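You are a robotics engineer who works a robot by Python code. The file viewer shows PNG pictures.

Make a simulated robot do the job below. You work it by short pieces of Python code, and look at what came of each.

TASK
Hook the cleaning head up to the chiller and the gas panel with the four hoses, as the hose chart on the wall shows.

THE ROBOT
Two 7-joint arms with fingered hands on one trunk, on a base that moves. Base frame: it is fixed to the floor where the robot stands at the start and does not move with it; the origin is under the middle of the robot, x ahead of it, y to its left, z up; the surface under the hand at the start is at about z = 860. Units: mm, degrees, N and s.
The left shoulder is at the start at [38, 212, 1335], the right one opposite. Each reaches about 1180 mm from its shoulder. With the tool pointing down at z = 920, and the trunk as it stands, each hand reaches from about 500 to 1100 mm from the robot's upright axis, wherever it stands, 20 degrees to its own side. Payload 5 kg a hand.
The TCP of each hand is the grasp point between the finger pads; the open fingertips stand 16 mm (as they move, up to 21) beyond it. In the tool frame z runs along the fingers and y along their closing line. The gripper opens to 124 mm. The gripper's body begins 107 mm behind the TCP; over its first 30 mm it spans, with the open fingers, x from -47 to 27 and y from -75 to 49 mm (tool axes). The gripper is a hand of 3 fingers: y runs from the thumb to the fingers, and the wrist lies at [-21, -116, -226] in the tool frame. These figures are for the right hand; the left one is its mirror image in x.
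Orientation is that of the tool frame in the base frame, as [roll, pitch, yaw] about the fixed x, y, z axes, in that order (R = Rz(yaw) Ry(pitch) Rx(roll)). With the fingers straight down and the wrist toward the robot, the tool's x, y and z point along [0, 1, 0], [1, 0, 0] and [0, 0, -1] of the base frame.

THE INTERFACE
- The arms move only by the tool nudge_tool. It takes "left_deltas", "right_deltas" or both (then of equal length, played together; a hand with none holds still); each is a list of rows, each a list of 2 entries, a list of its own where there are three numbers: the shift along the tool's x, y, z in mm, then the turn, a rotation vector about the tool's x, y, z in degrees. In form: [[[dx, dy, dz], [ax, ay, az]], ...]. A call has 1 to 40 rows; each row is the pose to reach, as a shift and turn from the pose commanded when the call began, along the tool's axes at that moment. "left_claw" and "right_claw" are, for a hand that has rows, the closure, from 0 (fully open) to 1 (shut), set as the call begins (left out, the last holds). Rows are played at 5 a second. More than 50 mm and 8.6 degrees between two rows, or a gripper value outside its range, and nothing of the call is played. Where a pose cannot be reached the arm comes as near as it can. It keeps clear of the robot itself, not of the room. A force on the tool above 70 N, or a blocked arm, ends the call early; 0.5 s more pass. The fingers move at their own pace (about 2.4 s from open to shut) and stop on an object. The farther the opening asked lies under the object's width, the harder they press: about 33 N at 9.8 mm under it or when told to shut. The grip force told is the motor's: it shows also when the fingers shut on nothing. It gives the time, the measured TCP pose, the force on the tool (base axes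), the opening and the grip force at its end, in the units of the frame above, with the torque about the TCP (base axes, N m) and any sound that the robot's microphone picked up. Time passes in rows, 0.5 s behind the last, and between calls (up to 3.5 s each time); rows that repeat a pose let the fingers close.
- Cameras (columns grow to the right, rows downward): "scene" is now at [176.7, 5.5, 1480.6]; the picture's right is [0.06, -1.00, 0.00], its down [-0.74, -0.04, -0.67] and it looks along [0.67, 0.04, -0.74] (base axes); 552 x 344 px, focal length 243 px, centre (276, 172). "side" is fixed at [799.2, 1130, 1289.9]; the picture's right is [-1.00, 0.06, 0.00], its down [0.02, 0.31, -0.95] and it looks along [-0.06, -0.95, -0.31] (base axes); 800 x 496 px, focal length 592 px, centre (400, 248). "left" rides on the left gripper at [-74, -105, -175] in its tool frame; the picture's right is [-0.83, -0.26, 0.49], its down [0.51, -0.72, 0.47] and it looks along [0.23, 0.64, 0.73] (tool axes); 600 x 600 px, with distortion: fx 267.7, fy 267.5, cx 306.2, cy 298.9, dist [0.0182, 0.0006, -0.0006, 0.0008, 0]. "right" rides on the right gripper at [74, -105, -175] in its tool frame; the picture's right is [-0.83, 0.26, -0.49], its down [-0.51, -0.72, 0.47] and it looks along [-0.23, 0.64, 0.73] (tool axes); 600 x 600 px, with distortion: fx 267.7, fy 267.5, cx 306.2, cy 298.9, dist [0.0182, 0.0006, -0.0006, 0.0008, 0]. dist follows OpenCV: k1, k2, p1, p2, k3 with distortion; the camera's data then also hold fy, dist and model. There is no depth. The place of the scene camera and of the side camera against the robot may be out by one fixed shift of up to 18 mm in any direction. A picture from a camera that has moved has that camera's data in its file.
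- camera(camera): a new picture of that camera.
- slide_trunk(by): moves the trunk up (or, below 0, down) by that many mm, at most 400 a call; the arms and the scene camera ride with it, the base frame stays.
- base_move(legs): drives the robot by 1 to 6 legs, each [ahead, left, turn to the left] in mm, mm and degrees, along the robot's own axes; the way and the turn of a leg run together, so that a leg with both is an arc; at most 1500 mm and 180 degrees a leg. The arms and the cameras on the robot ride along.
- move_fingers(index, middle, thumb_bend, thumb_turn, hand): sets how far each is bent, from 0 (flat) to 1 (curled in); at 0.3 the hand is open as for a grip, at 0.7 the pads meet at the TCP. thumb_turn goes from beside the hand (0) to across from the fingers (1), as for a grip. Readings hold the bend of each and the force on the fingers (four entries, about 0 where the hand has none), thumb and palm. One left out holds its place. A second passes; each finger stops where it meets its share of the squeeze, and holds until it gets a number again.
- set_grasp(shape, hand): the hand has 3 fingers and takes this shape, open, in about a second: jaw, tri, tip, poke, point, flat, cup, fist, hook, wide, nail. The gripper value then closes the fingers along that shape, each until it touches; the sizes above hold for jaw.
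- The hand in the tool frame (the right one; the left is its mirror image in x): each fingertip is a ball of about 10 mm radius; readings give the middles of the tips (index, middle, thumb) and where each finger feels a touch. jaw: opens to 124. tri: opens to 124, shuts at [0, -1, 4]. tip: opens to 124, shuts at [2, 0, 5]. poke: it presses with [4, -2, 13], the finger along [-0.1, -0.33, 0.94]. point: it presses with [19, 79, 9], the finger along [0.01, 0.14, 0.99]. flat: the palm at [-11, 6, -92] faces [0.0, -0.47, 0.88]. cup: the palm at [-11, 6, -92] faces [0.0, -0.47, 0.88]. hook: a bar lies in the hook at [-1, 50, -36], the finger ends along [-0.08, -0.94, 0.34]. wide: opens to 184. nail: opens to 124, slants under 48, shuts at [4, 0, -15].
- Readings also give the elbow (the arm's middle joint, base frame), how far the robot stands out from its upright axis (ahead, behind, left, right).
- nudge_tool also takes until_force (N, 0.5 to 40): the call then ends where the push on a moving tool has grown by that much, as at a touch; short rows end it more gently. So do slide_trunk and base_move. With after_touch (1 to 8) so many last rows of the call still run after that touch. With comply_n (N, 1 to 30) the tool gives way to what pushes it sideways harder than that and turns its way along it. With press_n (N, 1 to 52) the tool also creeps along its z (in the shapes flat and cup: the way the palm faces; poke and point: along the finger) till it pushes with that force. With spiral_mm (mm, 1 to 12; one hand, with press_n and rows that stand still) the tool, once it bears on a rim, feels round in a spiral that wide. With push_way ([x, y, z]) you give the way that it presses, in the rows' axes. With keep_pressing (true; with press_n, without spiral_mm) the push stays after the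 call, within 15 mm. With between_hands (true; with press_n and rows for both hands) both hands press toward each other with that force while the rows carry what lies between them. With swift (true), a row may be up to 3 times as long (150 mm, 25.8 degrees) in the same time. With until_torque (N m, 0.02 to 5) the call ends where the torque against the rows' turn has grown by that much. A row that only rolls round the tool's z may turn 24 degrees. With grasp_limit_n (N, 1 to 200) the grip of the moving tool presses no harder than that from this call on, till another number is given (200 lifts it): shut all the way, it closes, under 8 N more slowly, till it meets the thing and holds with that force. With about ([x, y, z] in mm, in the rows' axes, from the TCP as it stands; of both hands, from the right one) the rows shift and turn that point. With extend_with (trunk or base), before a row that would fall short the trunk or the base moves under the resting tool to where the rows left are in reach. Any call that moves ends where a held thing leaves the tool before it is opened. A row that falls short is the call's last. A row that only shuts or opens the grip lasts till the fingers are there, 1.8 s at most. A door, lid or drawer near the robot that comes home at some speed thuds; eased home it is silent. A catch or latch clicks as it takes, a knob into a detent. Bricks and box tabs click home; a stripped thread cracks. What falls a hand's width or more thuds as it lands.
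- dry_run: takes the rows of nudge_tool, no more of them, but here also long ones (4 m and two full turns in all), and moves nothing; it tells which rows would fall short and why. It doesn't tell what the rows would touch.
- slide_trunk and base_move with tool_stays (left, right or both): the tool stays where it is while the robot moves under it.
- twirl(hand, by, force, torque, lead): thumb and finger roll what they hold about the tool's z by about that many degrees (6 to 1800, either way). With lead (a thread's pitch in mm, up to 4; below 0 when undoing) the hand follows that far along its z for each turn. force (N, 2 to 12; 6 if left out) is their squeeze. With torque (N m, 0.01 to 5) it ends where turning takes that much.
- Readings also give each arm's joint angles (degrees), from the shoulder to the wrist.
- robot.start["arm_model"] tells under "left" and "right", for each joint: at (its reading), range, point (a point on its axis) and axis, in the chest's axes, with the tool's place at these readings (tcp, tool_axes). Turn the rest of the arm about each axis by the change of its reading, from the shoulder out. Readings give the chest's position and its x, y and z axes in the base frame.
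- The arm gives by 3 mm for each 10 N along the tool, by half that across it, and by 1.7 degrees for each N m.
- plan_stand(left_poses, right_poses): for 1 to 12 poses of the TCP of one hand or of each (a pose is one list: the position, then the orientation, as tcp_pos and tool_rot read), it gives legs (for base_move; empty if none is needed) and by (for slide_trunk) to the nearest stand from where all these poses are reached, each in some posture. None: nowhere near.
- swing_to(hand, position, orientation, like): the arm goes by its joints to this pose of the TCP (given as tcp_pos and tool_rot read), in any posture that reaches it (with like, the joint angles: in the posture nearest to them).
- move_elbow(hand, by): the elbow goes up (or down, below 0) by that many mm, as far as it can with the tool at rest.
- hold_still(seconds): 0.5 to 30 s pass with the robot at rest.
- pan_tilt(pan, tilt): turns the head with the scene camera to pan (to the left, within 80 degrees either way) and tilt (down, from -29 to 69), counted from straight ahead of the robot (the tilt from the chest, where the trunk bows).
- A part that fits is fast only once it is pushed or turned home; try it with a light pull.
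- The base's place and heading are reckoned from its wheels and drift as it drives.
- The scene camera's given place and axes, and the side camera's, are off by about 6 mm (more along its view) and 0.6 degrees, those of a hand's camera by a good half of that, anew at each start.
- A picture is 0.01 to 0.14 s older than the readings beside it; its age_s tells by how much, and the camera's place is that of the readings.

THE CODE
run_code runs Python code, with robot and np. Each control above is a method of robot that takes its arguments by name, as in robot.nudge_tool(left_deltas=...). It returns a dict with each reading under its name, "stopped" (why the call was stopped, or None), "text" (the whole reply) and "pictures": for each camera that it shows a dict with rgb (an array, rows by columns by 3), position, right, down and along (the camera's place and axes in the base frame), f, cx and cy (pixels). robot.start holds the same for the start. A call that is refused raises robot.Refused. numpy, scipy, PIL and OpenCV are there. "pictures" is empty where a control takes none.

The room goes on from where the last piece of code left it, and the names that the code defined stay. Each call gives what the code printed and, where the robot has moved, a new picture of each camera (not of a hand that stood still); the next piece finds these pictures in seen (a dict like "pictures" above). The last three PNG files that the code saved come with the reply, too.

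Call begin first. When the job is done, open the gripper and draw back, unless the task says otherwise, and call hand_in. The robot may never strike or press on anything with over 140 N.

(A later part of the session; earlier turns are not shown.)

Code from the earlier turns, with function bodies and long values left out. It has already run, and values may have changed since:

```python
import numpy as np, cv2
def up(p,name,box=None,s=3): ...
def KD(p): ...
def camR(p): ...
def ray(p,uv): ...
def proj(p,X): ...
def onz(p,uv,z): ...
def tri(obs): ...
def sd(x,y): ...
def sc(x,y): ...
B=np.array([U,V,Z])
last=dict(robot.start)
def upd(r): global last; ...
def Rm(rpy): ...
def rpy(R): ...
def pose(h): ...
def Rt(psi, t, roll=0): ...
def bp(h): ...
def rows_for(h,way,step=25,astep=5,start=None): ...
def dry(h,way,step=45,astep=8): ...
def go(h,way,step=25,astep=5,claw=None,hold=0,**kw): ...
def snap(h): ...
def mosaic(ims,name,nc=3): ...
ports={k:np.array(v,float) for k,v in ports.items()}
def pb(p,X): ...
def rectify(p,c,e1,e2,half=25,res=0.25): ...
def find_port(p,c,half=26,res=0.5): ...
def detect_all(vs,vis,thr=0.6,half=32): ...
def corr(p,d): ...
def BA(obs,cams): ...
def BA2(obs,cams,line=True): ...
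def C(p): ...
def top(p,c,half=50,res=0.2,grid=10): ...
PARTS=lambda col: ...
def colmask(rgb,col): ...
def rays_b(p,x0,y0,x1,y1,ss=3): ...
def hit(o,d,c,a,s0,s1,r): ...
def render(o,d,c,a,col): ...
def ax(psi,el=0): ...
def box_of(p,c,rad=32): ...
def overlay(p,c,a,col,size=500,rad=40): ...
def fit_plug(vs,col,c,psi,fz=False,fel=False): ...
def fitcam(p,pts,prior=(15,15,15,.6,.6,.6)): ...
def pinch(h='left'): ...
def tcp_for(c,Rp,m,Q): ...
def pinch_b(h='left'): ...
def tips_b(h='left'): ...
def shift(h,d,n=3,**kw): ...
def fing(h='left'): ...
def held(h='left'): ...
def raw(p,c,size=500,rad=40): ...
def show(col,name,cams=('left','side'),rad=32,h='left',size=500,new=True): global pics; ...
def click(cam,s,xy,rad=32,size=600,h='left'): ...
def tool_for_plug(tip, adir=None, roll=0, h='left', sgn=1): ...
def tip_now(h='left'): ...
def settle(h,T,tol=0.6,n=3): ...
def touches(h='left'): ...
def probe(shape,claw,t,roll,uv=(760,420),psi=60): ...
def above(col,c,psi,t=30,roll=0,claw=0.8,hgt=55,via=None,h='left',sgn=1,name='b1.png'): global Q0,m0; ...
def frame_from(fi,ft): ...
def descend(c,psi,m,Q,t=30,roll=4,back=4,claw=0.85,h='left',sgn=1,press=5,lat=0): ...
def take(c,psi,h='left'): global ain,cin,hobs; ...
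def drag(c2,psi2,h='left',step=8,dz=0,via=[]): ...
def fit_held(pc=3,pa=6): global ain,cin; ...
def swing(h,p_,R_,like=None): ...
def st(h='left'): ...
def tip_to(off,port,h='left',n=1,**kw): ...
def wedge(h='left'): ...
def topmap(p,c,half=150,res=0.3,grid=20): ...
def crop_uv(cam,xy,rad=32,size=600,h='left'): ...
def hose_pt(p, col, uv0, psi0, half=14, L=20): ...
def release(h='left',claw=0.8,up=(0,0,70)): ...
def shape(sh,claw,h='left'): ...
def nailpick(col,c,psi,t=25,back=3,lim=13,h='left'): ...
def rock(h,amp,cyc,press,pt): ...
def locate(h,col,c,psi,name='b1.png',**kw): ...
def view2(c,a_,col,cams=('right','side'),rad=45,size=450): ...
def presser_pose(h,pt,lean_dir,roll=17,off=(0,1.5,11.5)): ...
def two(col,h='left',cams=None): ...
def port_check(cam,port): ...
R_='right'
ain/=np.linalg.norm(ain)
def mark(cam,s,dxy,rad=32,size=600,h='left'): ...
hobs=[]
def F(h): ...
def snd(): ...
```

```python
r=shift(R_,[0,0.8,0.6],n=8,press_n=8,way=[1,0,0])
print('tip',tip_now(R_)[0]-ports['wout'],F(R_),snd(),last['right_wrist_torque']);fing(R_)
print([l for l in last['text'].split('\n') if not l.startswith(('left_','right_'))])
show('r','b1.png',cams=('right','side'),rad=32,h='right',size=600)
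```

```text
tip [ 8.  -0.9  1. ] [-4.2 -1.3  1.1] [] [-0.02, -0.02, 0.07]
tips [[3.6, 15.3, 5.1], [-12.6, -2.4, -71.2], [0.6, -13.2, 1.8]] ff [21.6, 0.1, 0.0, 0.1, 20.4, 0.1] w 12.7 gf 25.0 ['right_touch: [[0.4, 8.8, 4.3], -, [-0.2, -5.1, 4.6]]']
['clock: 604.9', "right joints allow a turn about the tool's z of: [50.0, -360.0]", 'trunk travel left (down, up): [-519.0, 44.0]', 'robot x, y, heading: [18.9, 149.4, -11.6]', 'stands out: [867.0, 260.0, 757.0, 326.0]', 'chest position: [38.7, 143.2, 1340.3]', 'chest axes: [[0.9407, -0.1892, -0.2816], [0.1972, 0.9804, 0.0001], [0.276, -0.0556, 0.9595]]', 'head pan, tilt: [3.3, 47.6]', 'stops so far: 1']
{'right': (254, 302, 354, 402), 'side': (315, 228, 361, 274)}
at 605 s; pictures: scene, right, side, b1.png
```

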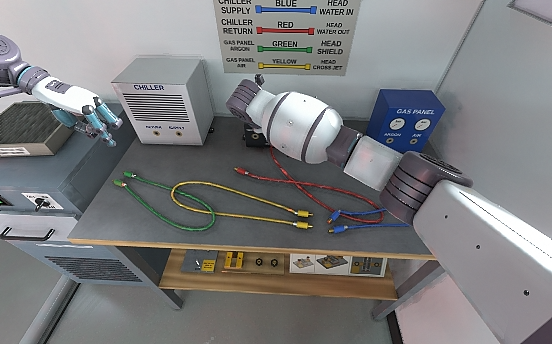

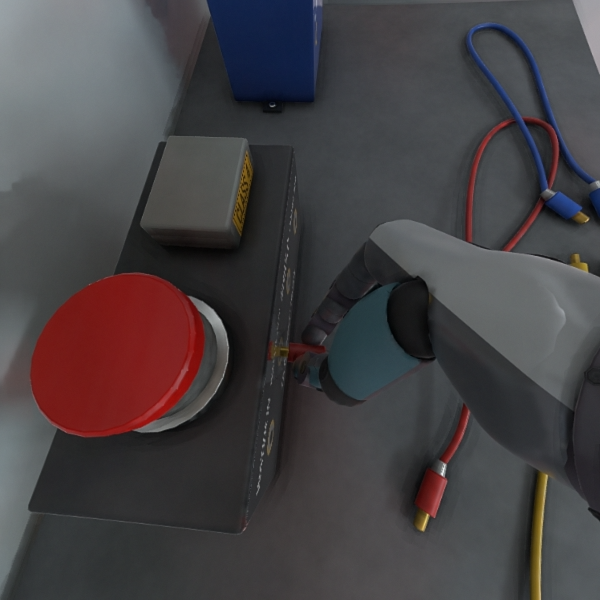

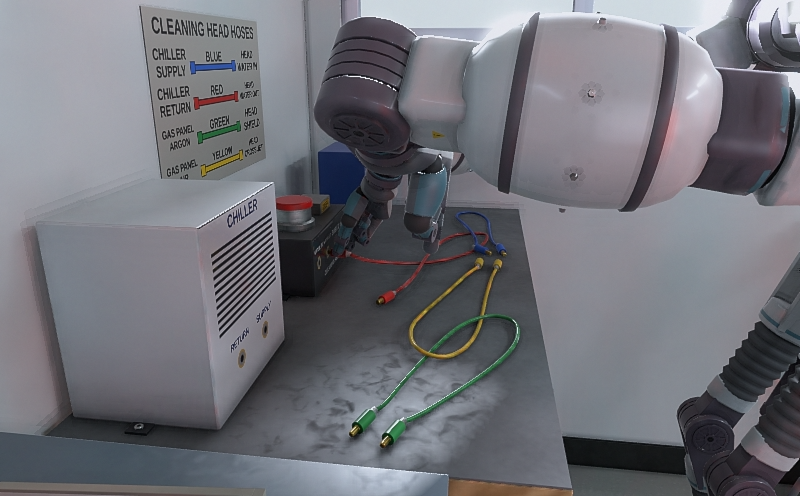

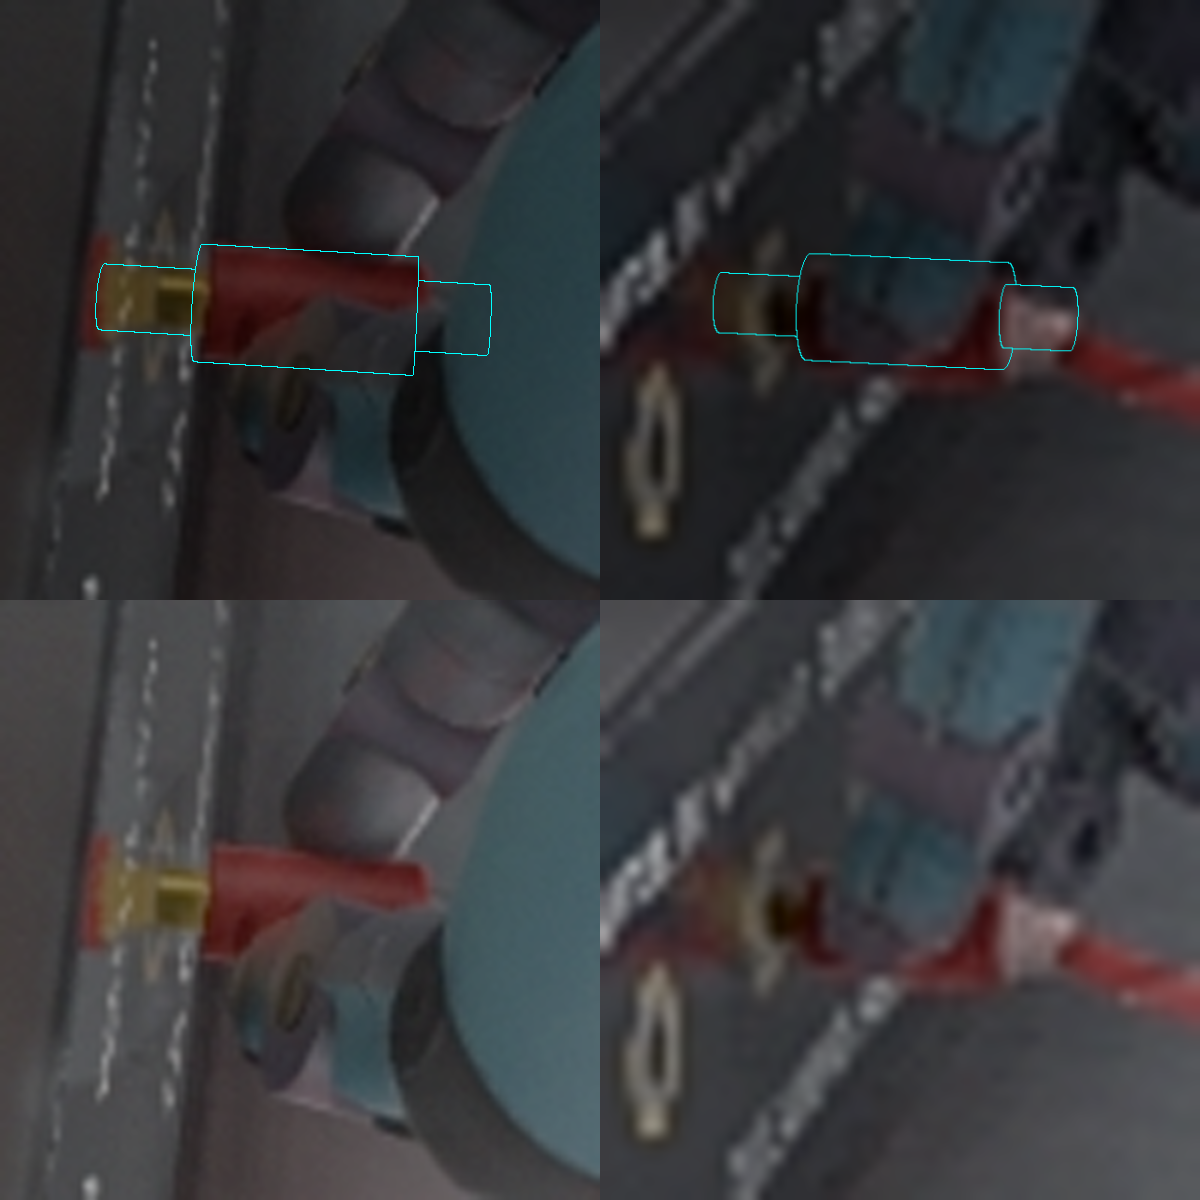

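```python
def extra(): return [l for l in last['text'].split('\n') if not l.startswith(('left_','right_','clock','trunk','robot x','stands','chest','head pan','stops so','right joints','left joints'))]
r=shift(R_,[0,0,1.0],n=10,press_n=14,way=[1,0,0])
print('tip',tip_now(R_)[0]-ports['wout'],F(R_),last['right_wrist_torque'],extra());fing(R_)
show('r','b1.png',cams=('right','side'),rad=32,h='right',size=600)
```

```text
tip [12.9 -1.2  2.2] [-12.8  -2.1   1.9] [-0.03, 0.07, -0.04] []
tips [[4.0, 15.5, 5.4], [-12.6, -2.4, -71.2], [-1.2, -12.4, 1.4]] ff [20.5, 0.0, 0.0, 0.1, 20.3, 0.0] w 12.3 gf 25.3 ['right_touch: [[1.5, 10.7, 7.3], -, [-0.7, -4.9, 5.4]]']
{'right': (252, 302, 352, 402), 'side': (312, 227, 358, 273)}
at 608 s; pictures: scene, right, side, b1.png
```

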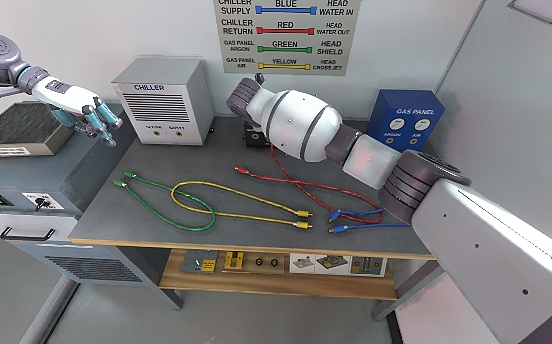

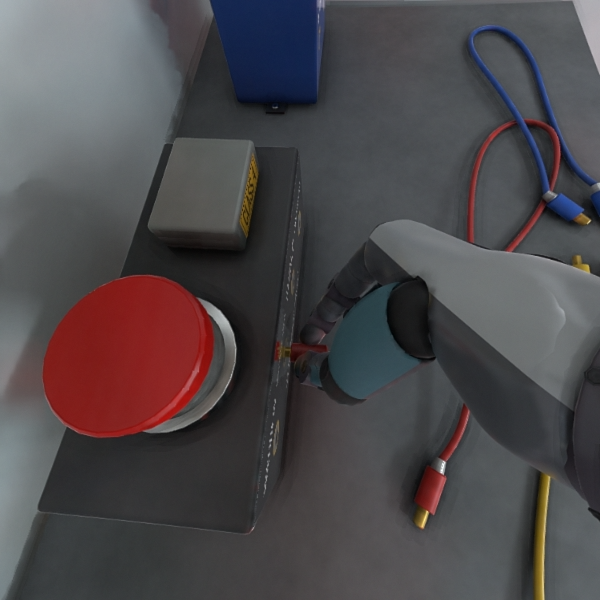

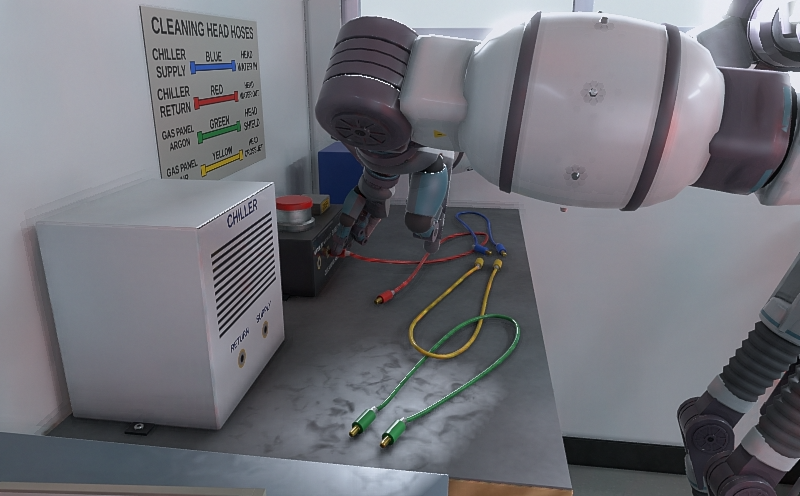

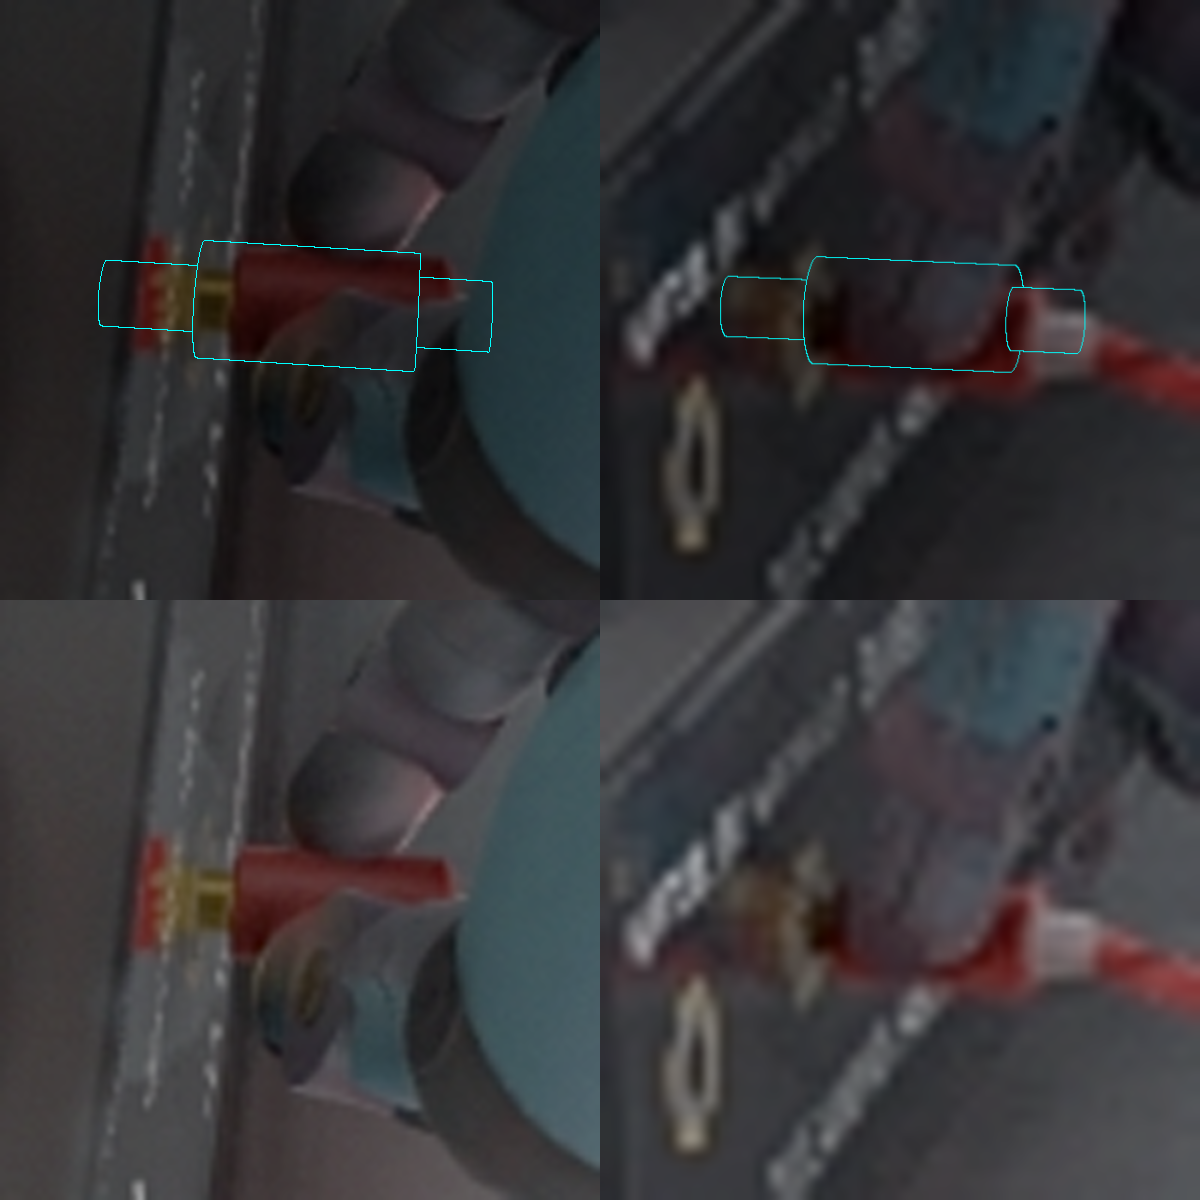

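```python
r=shift(R_,[0,0.8,-2.2],n=10,press_n=22,way=[1,0,0],grasp_limit_n=40)
print('tip',tip_now(R_)[0]-ports['wout'],F(R_),last['right_wrist_torque'],extra());fing(R_)
show('r','b1.png',cams=('right','side'),rad=32,h='right',size=600)
```

```text
tip [18.6 -1.3  3.7] [-19.6  -4.7   7.8] [-0.03, 0.16, -0.19] []
tips [[2.6, 14.8, 4.9], [-12.2, -2.2, -70.5], [-4.0, -9.8, 1.6]] ff [28.8, 0.0, 0.0, 0.0, 27.9, 0.0] w 10.3 gf 32.7 ['right_touch: [[-0.1, 10.1, 8.1], -, [-5.6, -3.6, 3.9]]']
{'right': (252, 302, 352, 402), 'side': (309, 226, 355, 272)}
at 610 s; pictures: scene, right, side, b1.png
```

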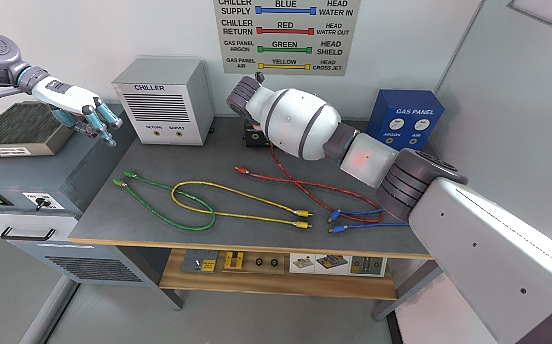

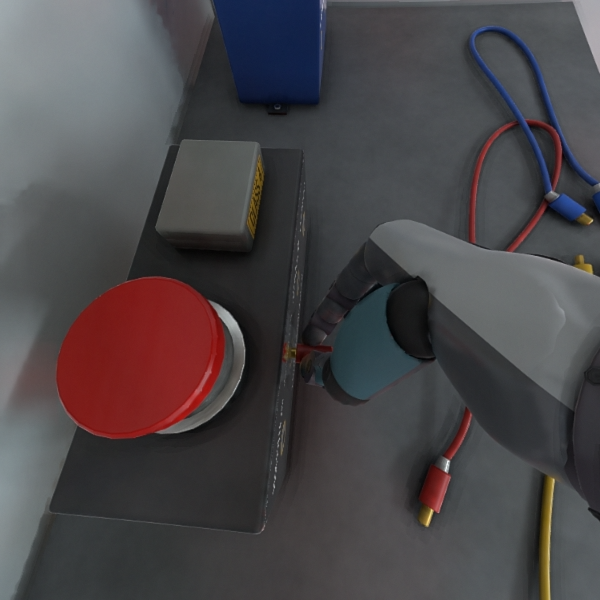

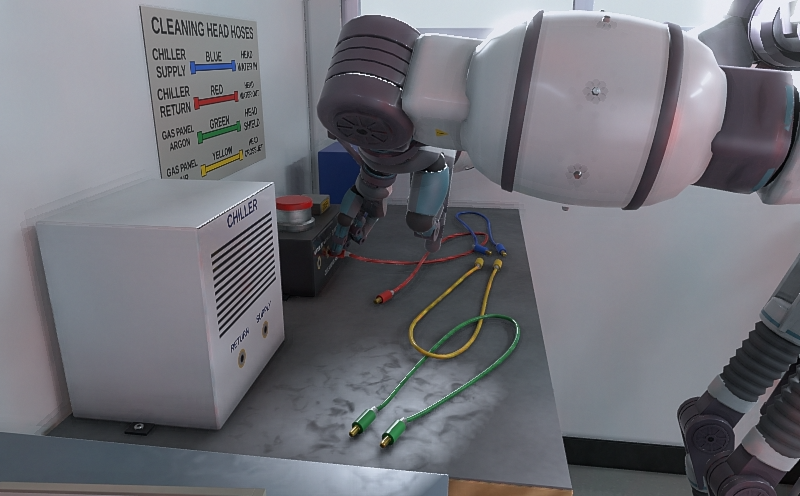

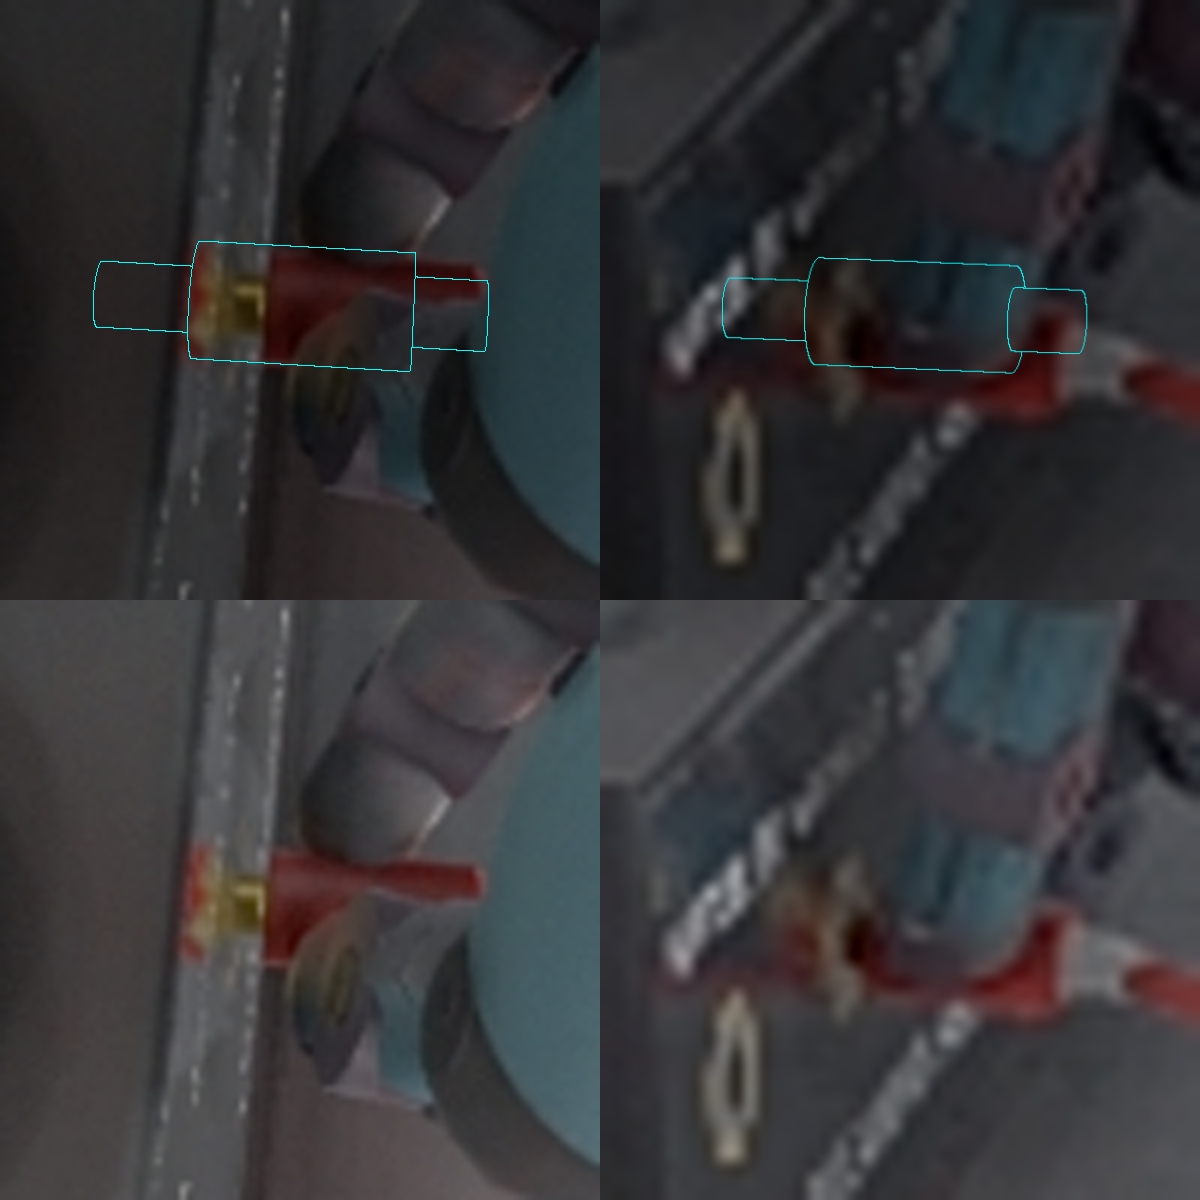

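```python
def rep(h,port=None):
    print('tcp',bp(h)[0],'tip',(tip_now(h)[0]-ports[port]) if port else '','F',F(h),'T',B@np.array(last[h+'_wrist_torque']),'ff',last[h+'_finger forces'],'w',last[h+'_width'],'t',last['clock'],extra())
r=shift(R_,[-3,0,0],n=4,step=1,grasp_limit_n=10);rep(R_,'wout')
r=shift(R_,[-2.5,0.8,0],n=4,step=1);rep(R_,'wout')
show('r','b1.png',cams=('right','side'),rad=32,h='right',size=600)
print(tips_b(R_))
```

```text
tcp [850.6 208.1 923.2] tip [19.3 -1.2  3.6] F [-10.5  -3.2   5.4] T [-0.   0.1 -0.1] ff [10.7, 0.0, 0.1, 0.0, 9.0, 0.1] w 12.6 t 611.6 []
tcp [849.8 209.4 923.3] tip [18.6  0.1  3.9] F [-6.  -4.2  6.4] T [-0.1 -0.  -0. ] ff [12.0, 0.0, 0.0, 0.0, 8.4, 0.1] w 12.7 t 613.2 []
{'right': (253, 302, 353, 402), 'side': (309, 226, 355, 272)}
[[851.9 194.5 914.7]
 [803.8 198.7 977.1]
 [849.3 222.6 924.1]]
at 613 s; pictures: scene, side, b1.png
```

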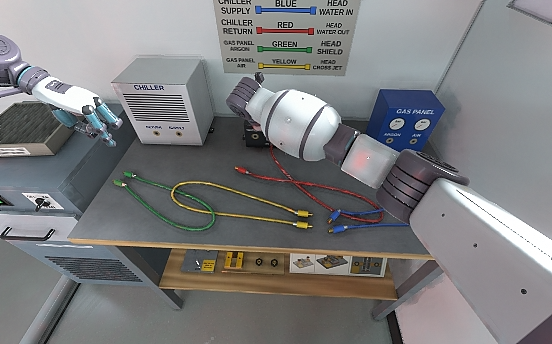

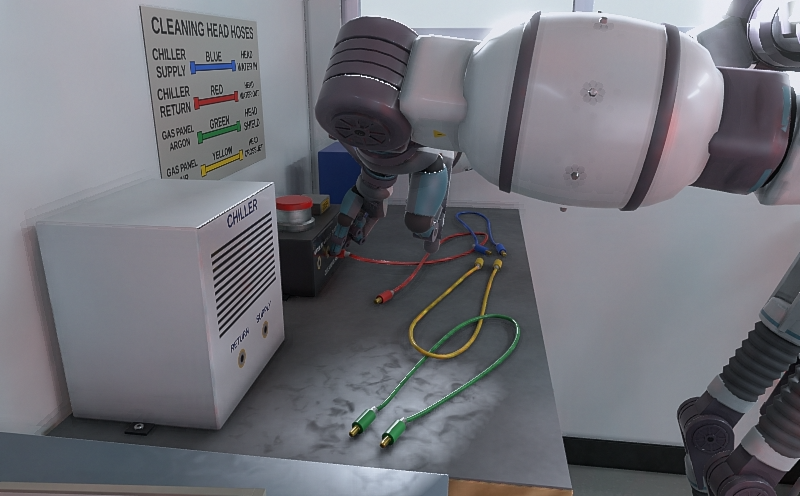

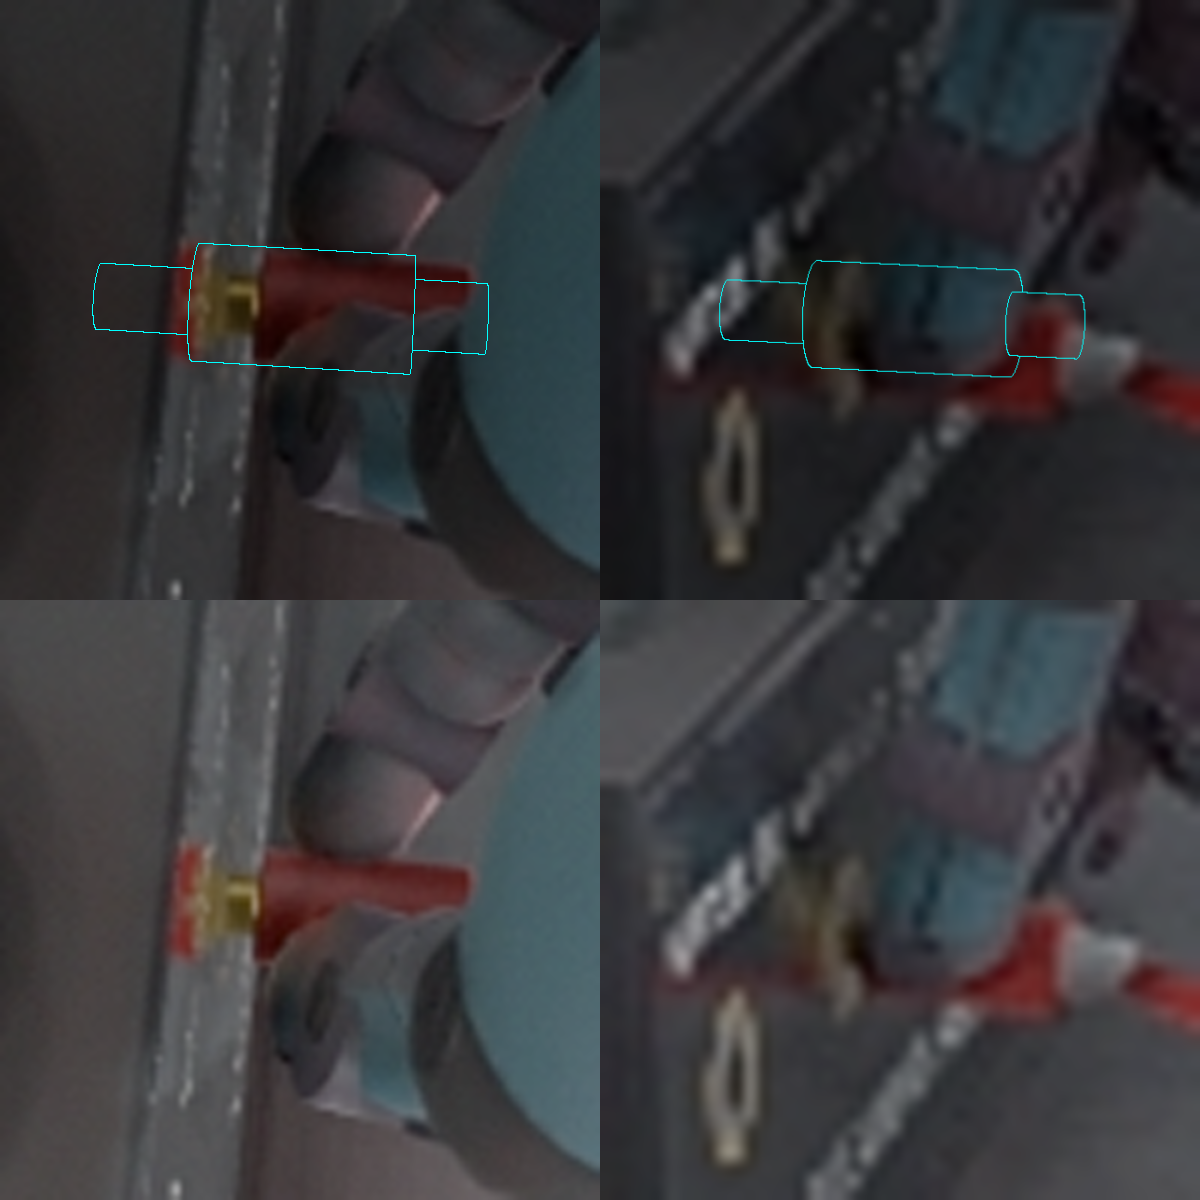

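```python
r=shift(R_,[-2.5,-1,1],n=2,step=1.5);rep(R_,'wout')
r=shift(R_,[0,0,0],n=4,claw=0.83);rep(R_,'wout')
show('r','b1.png',cams=('right','side'),rad=32,h='right',size=600)
print(tips_b(R_))
```

```text
tcp [848.6 208.2 923.2] tip [17.4 -1.1  3.8] F [ 0.2 -3.3  5.1] T [-0.  0.  0.] ff [10.1, 0.1, 0.1, 0.0, 8.5, 0.1] w 12.6 t 614.1 []
tcp [849.1 207.1 924.4] tip [17.8 -2.1  4.9] F [ 0.5  0.1 -1. ] T [0. 0. 0.] ff [0.0, 0.1, 0.0, 0.0, 0.0, 0.0] w 22.6 t 617.0 []
{'right': (250, 300, 350, 400), 'side': (310, 226, 356, 272)}
[[849.4 187.6 913.3]
 [810.  201.3 966.7]
 [853.2 226.8 929.7]]
at 617 s; pictures: scene, right, side, b1.png
```

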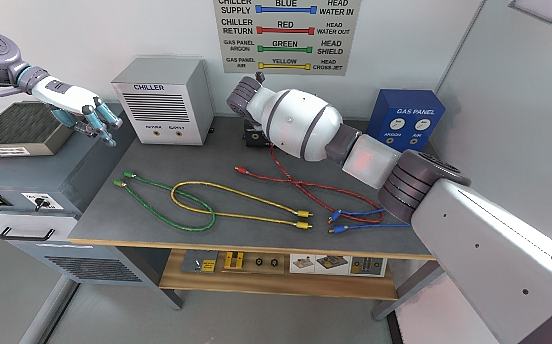

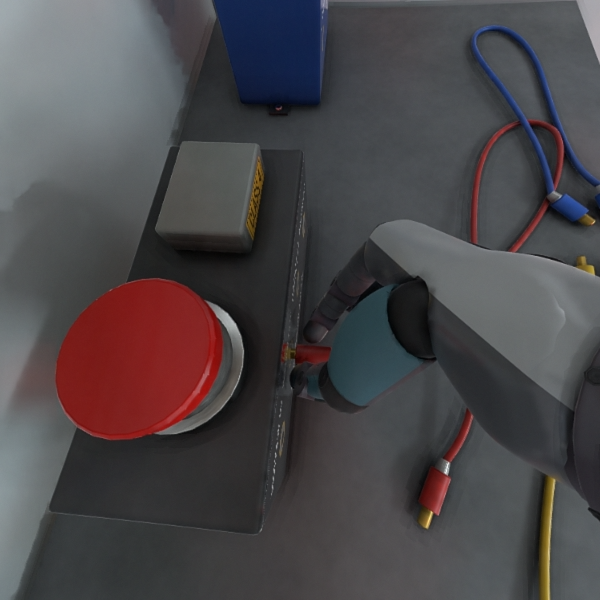

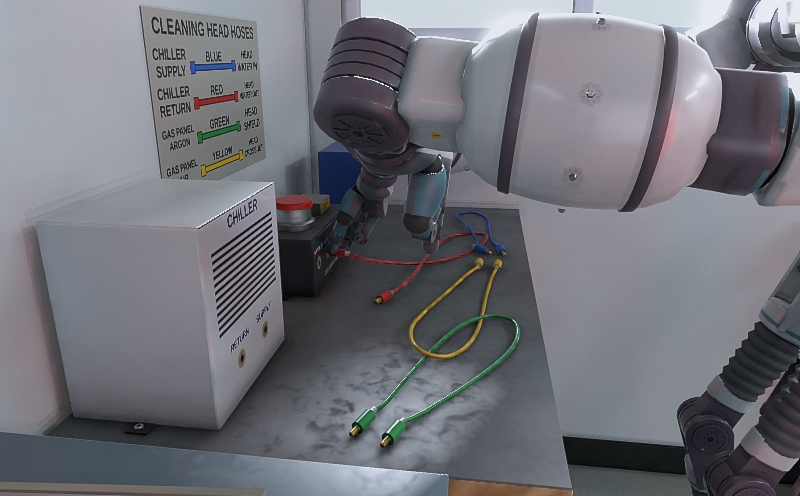

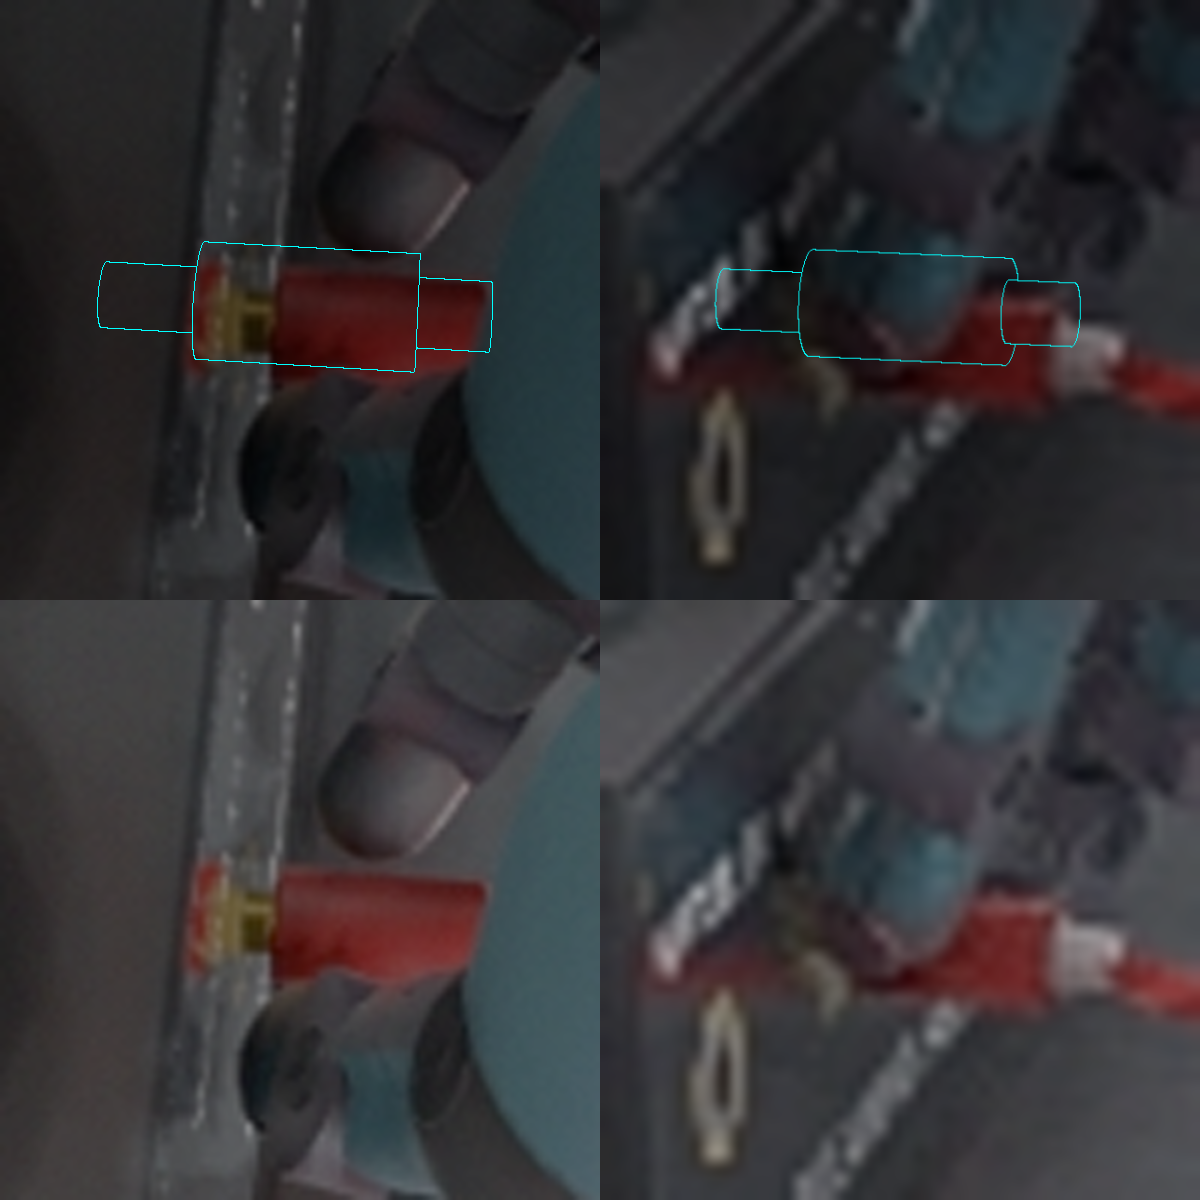

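```python
def mid(h): t=tips_b(h);return (t[0]+t[2])/2
def mid_to(h,pt,n=2,tol=0.8,it=3,**kw):
    for i in range(it):
        d=np.array(pt,float)-mid(h)
        if np.linalg.norm(d)<tol: break
        shift(h,d*(1 if i==0 else 0.8),n=n,**{'step':4,**kw})
    print('mid err',mid(h)-pt)
shift(R_,[-8,0,0],n=1,step=4)
mid_to(R_,[842,210,913.5]);rep(R_)
show('r','b1.png',cams=('right','side'),rad=32,h='right',size=600)
```

```text
mid err [-0.2  1.  -0.3]
tcp [839.5 210.9 916.1] tip  F [ 0.4  0.3 -0.5] T [-0.  0.  0.] ff [0.1, 0.0, 0.1, 0.0, 0.1, 0.0] w 22.6 t 620.0 []
{'right': (255, 303, 355, 403), 'side': (314, 230, 360, 276)}
at 620 s; pictures: scene, right, side, b1.png
```

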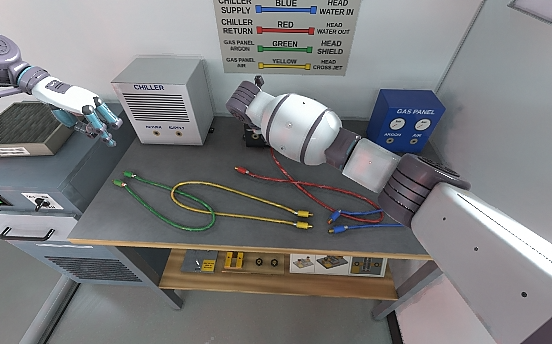

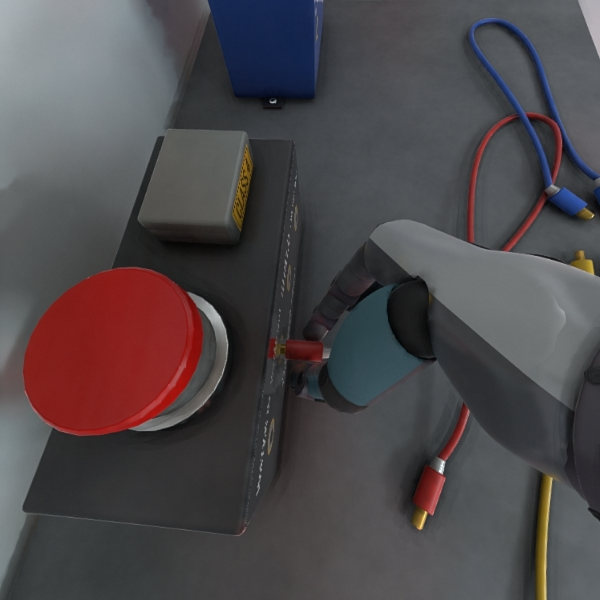

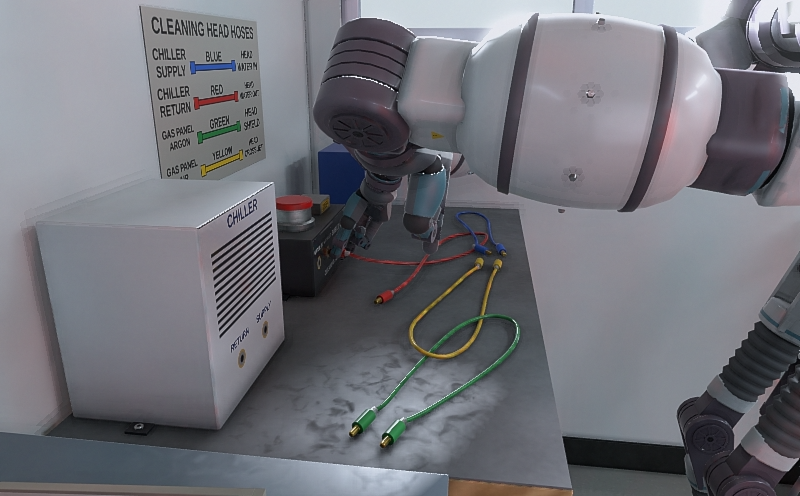

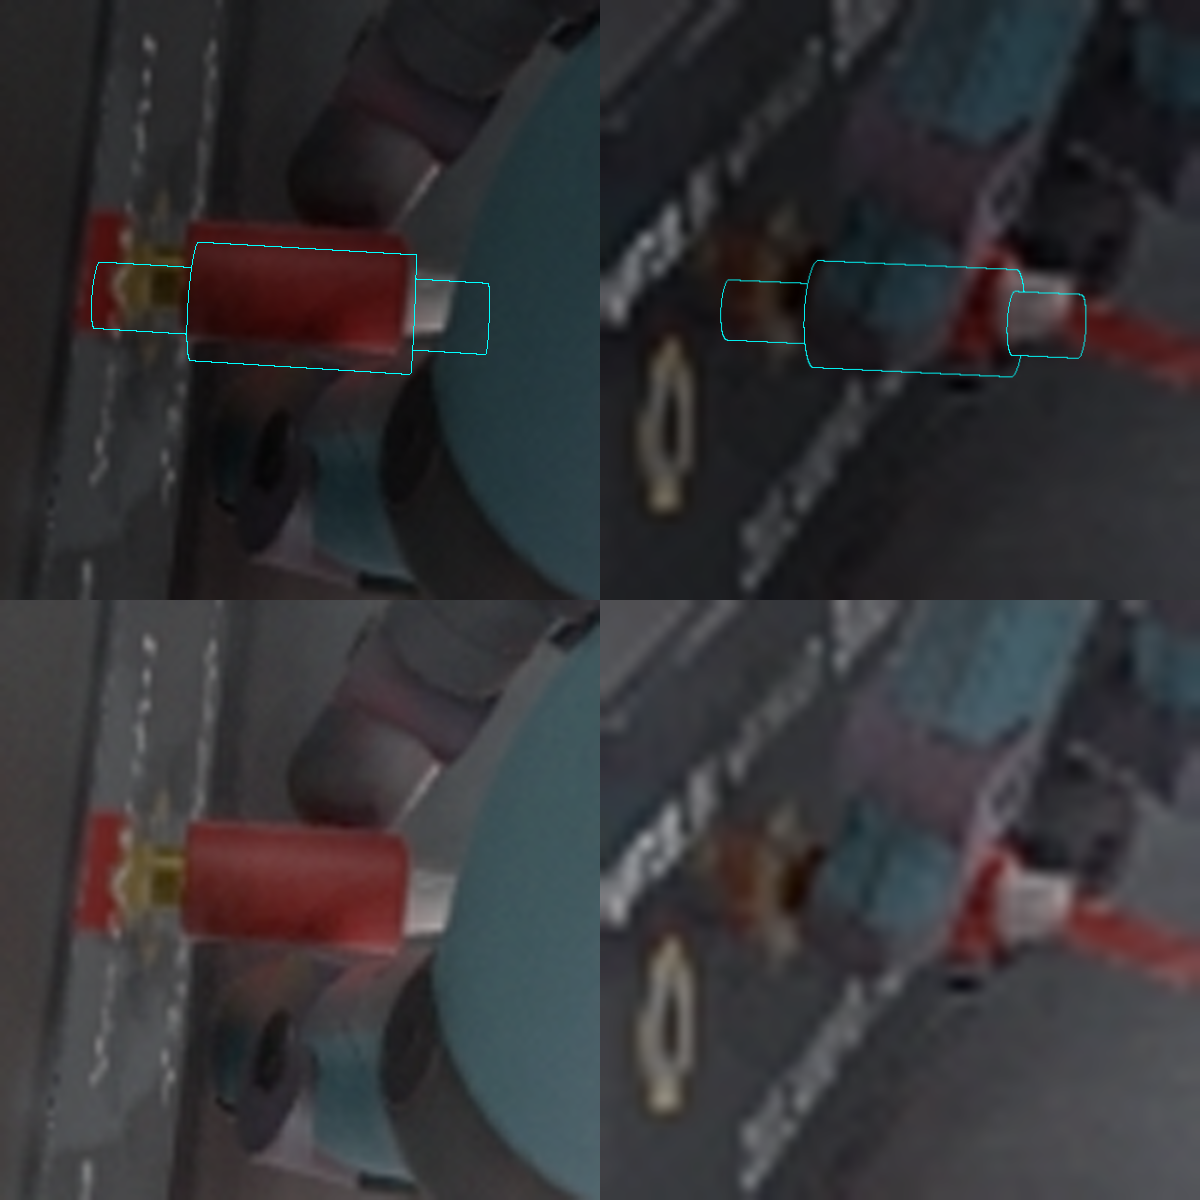

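```python
shift(R_,[0,-0.8,0.3],n=7,claw=1.0,grasp_limit_n=200);rep(R_);fing(R_);print(mid(R_))
r=shift(R_,[0,0,0],n=12,press_n=28,way=[1,0,0]);rep(R_);fing(R_);print(mid(R_))
show('r','b1.png',cams=('right','side'),rad=32,h='right',size=600)
```

```text
tcp [840.7 208.  915.5] tip  F [ 1.  -1.  -0.6] T [-0. -0.  0.] ff [30.6, 0.1, 0.0, 0.1, 29.8, 0.1] w 11.9 t 622.4 []
tips [[2.9, 14.0, 4.5], [-13.1, -2.4, -70.3], [-0.3, -14.0, 2.4]] ff [30.6, 0.1, 0.0, 0.1, 29.8, 0.1] w 11.9 gf 32.8 ['right_touch: [[2.7, 9.3, 3.7], -, [0.7, -7.2, 3.5]]']
[843.6 208.4 913.2]
tcp [853.8 208.4 917.6] tip  F [-23.1  -1.8   1.6] T [ 0.   0.2 -0.2] ff [31.2, 0.0, 0.0, 0.0, 31.6, 0.1] w 11.4 t 625.4 ['heard: snap']
tips [[2.9, 15.7, 4.5], [-13.1, -2.4, -70.3], [-8.2, -10.8, 0.3]] ff [31.2, 0.0, 0.0, 0.0, 31.6, 0.1] w 11.4 gf 33.1 ['right_touch: [[0.3, 10.2, 4.7], -, [-6.7, -4.0, 0.9]]', 'heard: snap']
[852.3 207.6 913.6]
{'right': (252, 301, 352, 401), 'side': (307, 229, 353, 275)}
at 625 s; pictures: scene, right, side, b1.png
```

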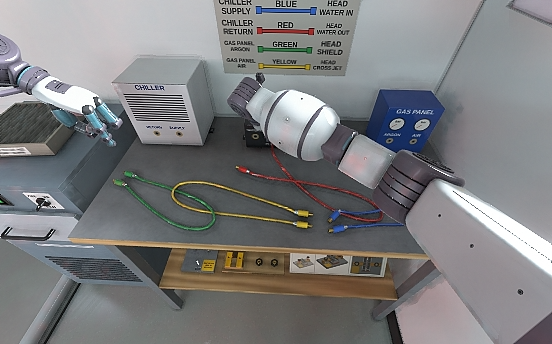

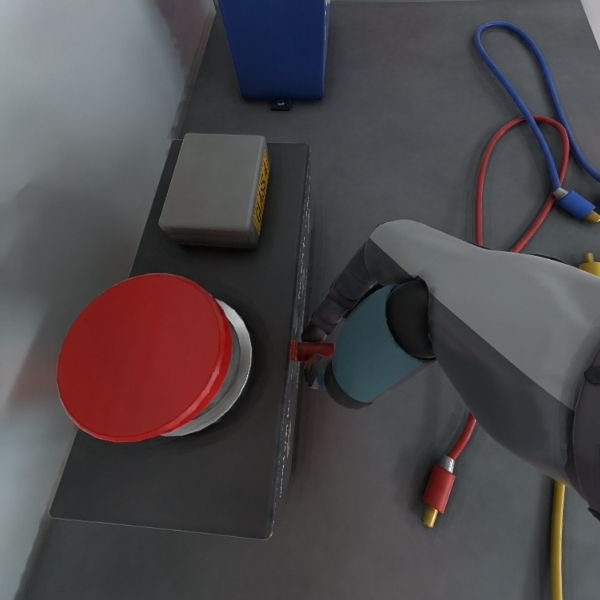

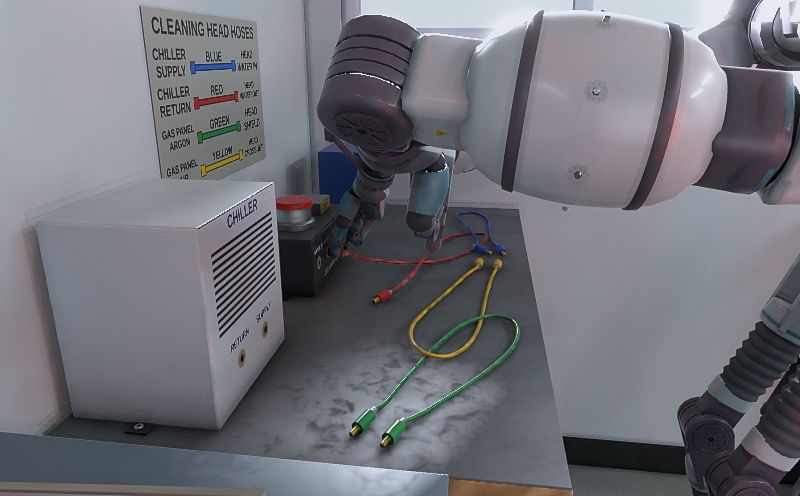

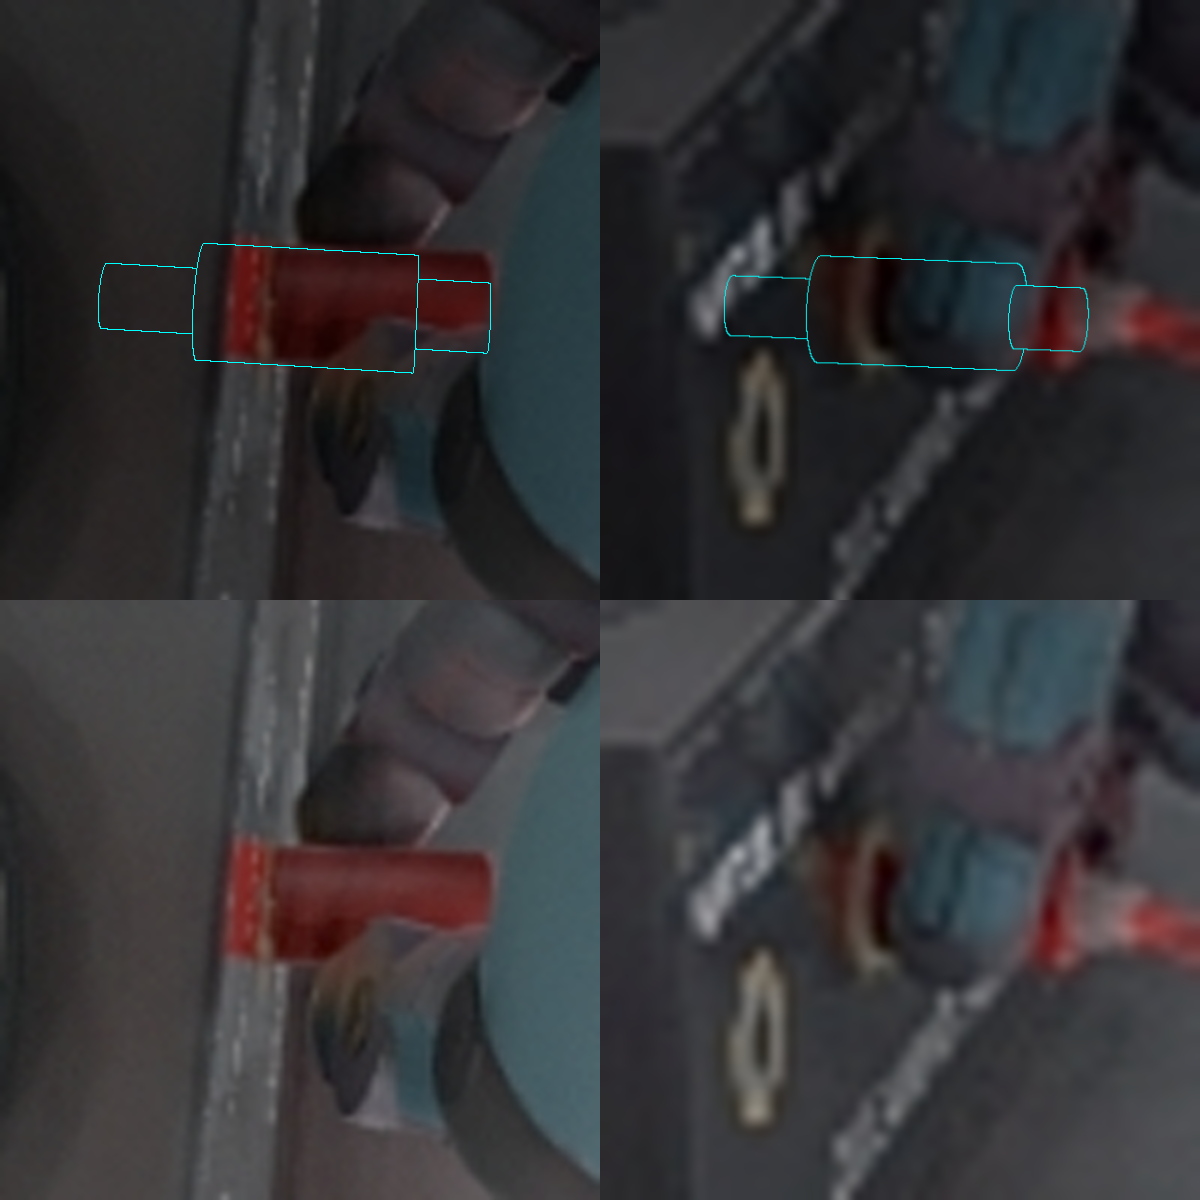

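```python
def pull_test(h,target=4.5,maxn=10):
    for i in range(maxn):
        f=F(h)[0]
        if f>target-1: break
        shift(h,[-min(6,max(1.5,(target-f)/2.5)),0,0],n=1,step=2);print(' pull F',F(h),'mid',mid(h),extra())
pull_test(R_)
show('r','b1.png',cams=('right','side'),rad=32,h='right',size=600)
```

```text
pull F [-14.6  -2.3   0.8] mid [852.  208.4 913.6] []
 pull F [-1.9 -1.3  4. ] mid [851.3 207.3 914.4] []
 pull F [ 3.6 -0.6  3. ] mid [851.9 208.1 914.8] []
{'right': (252, 301, 352, 401), 'side': (308, 229, 354, 275)}
at 628 s; pictures: scene, left, side, b1.png
```

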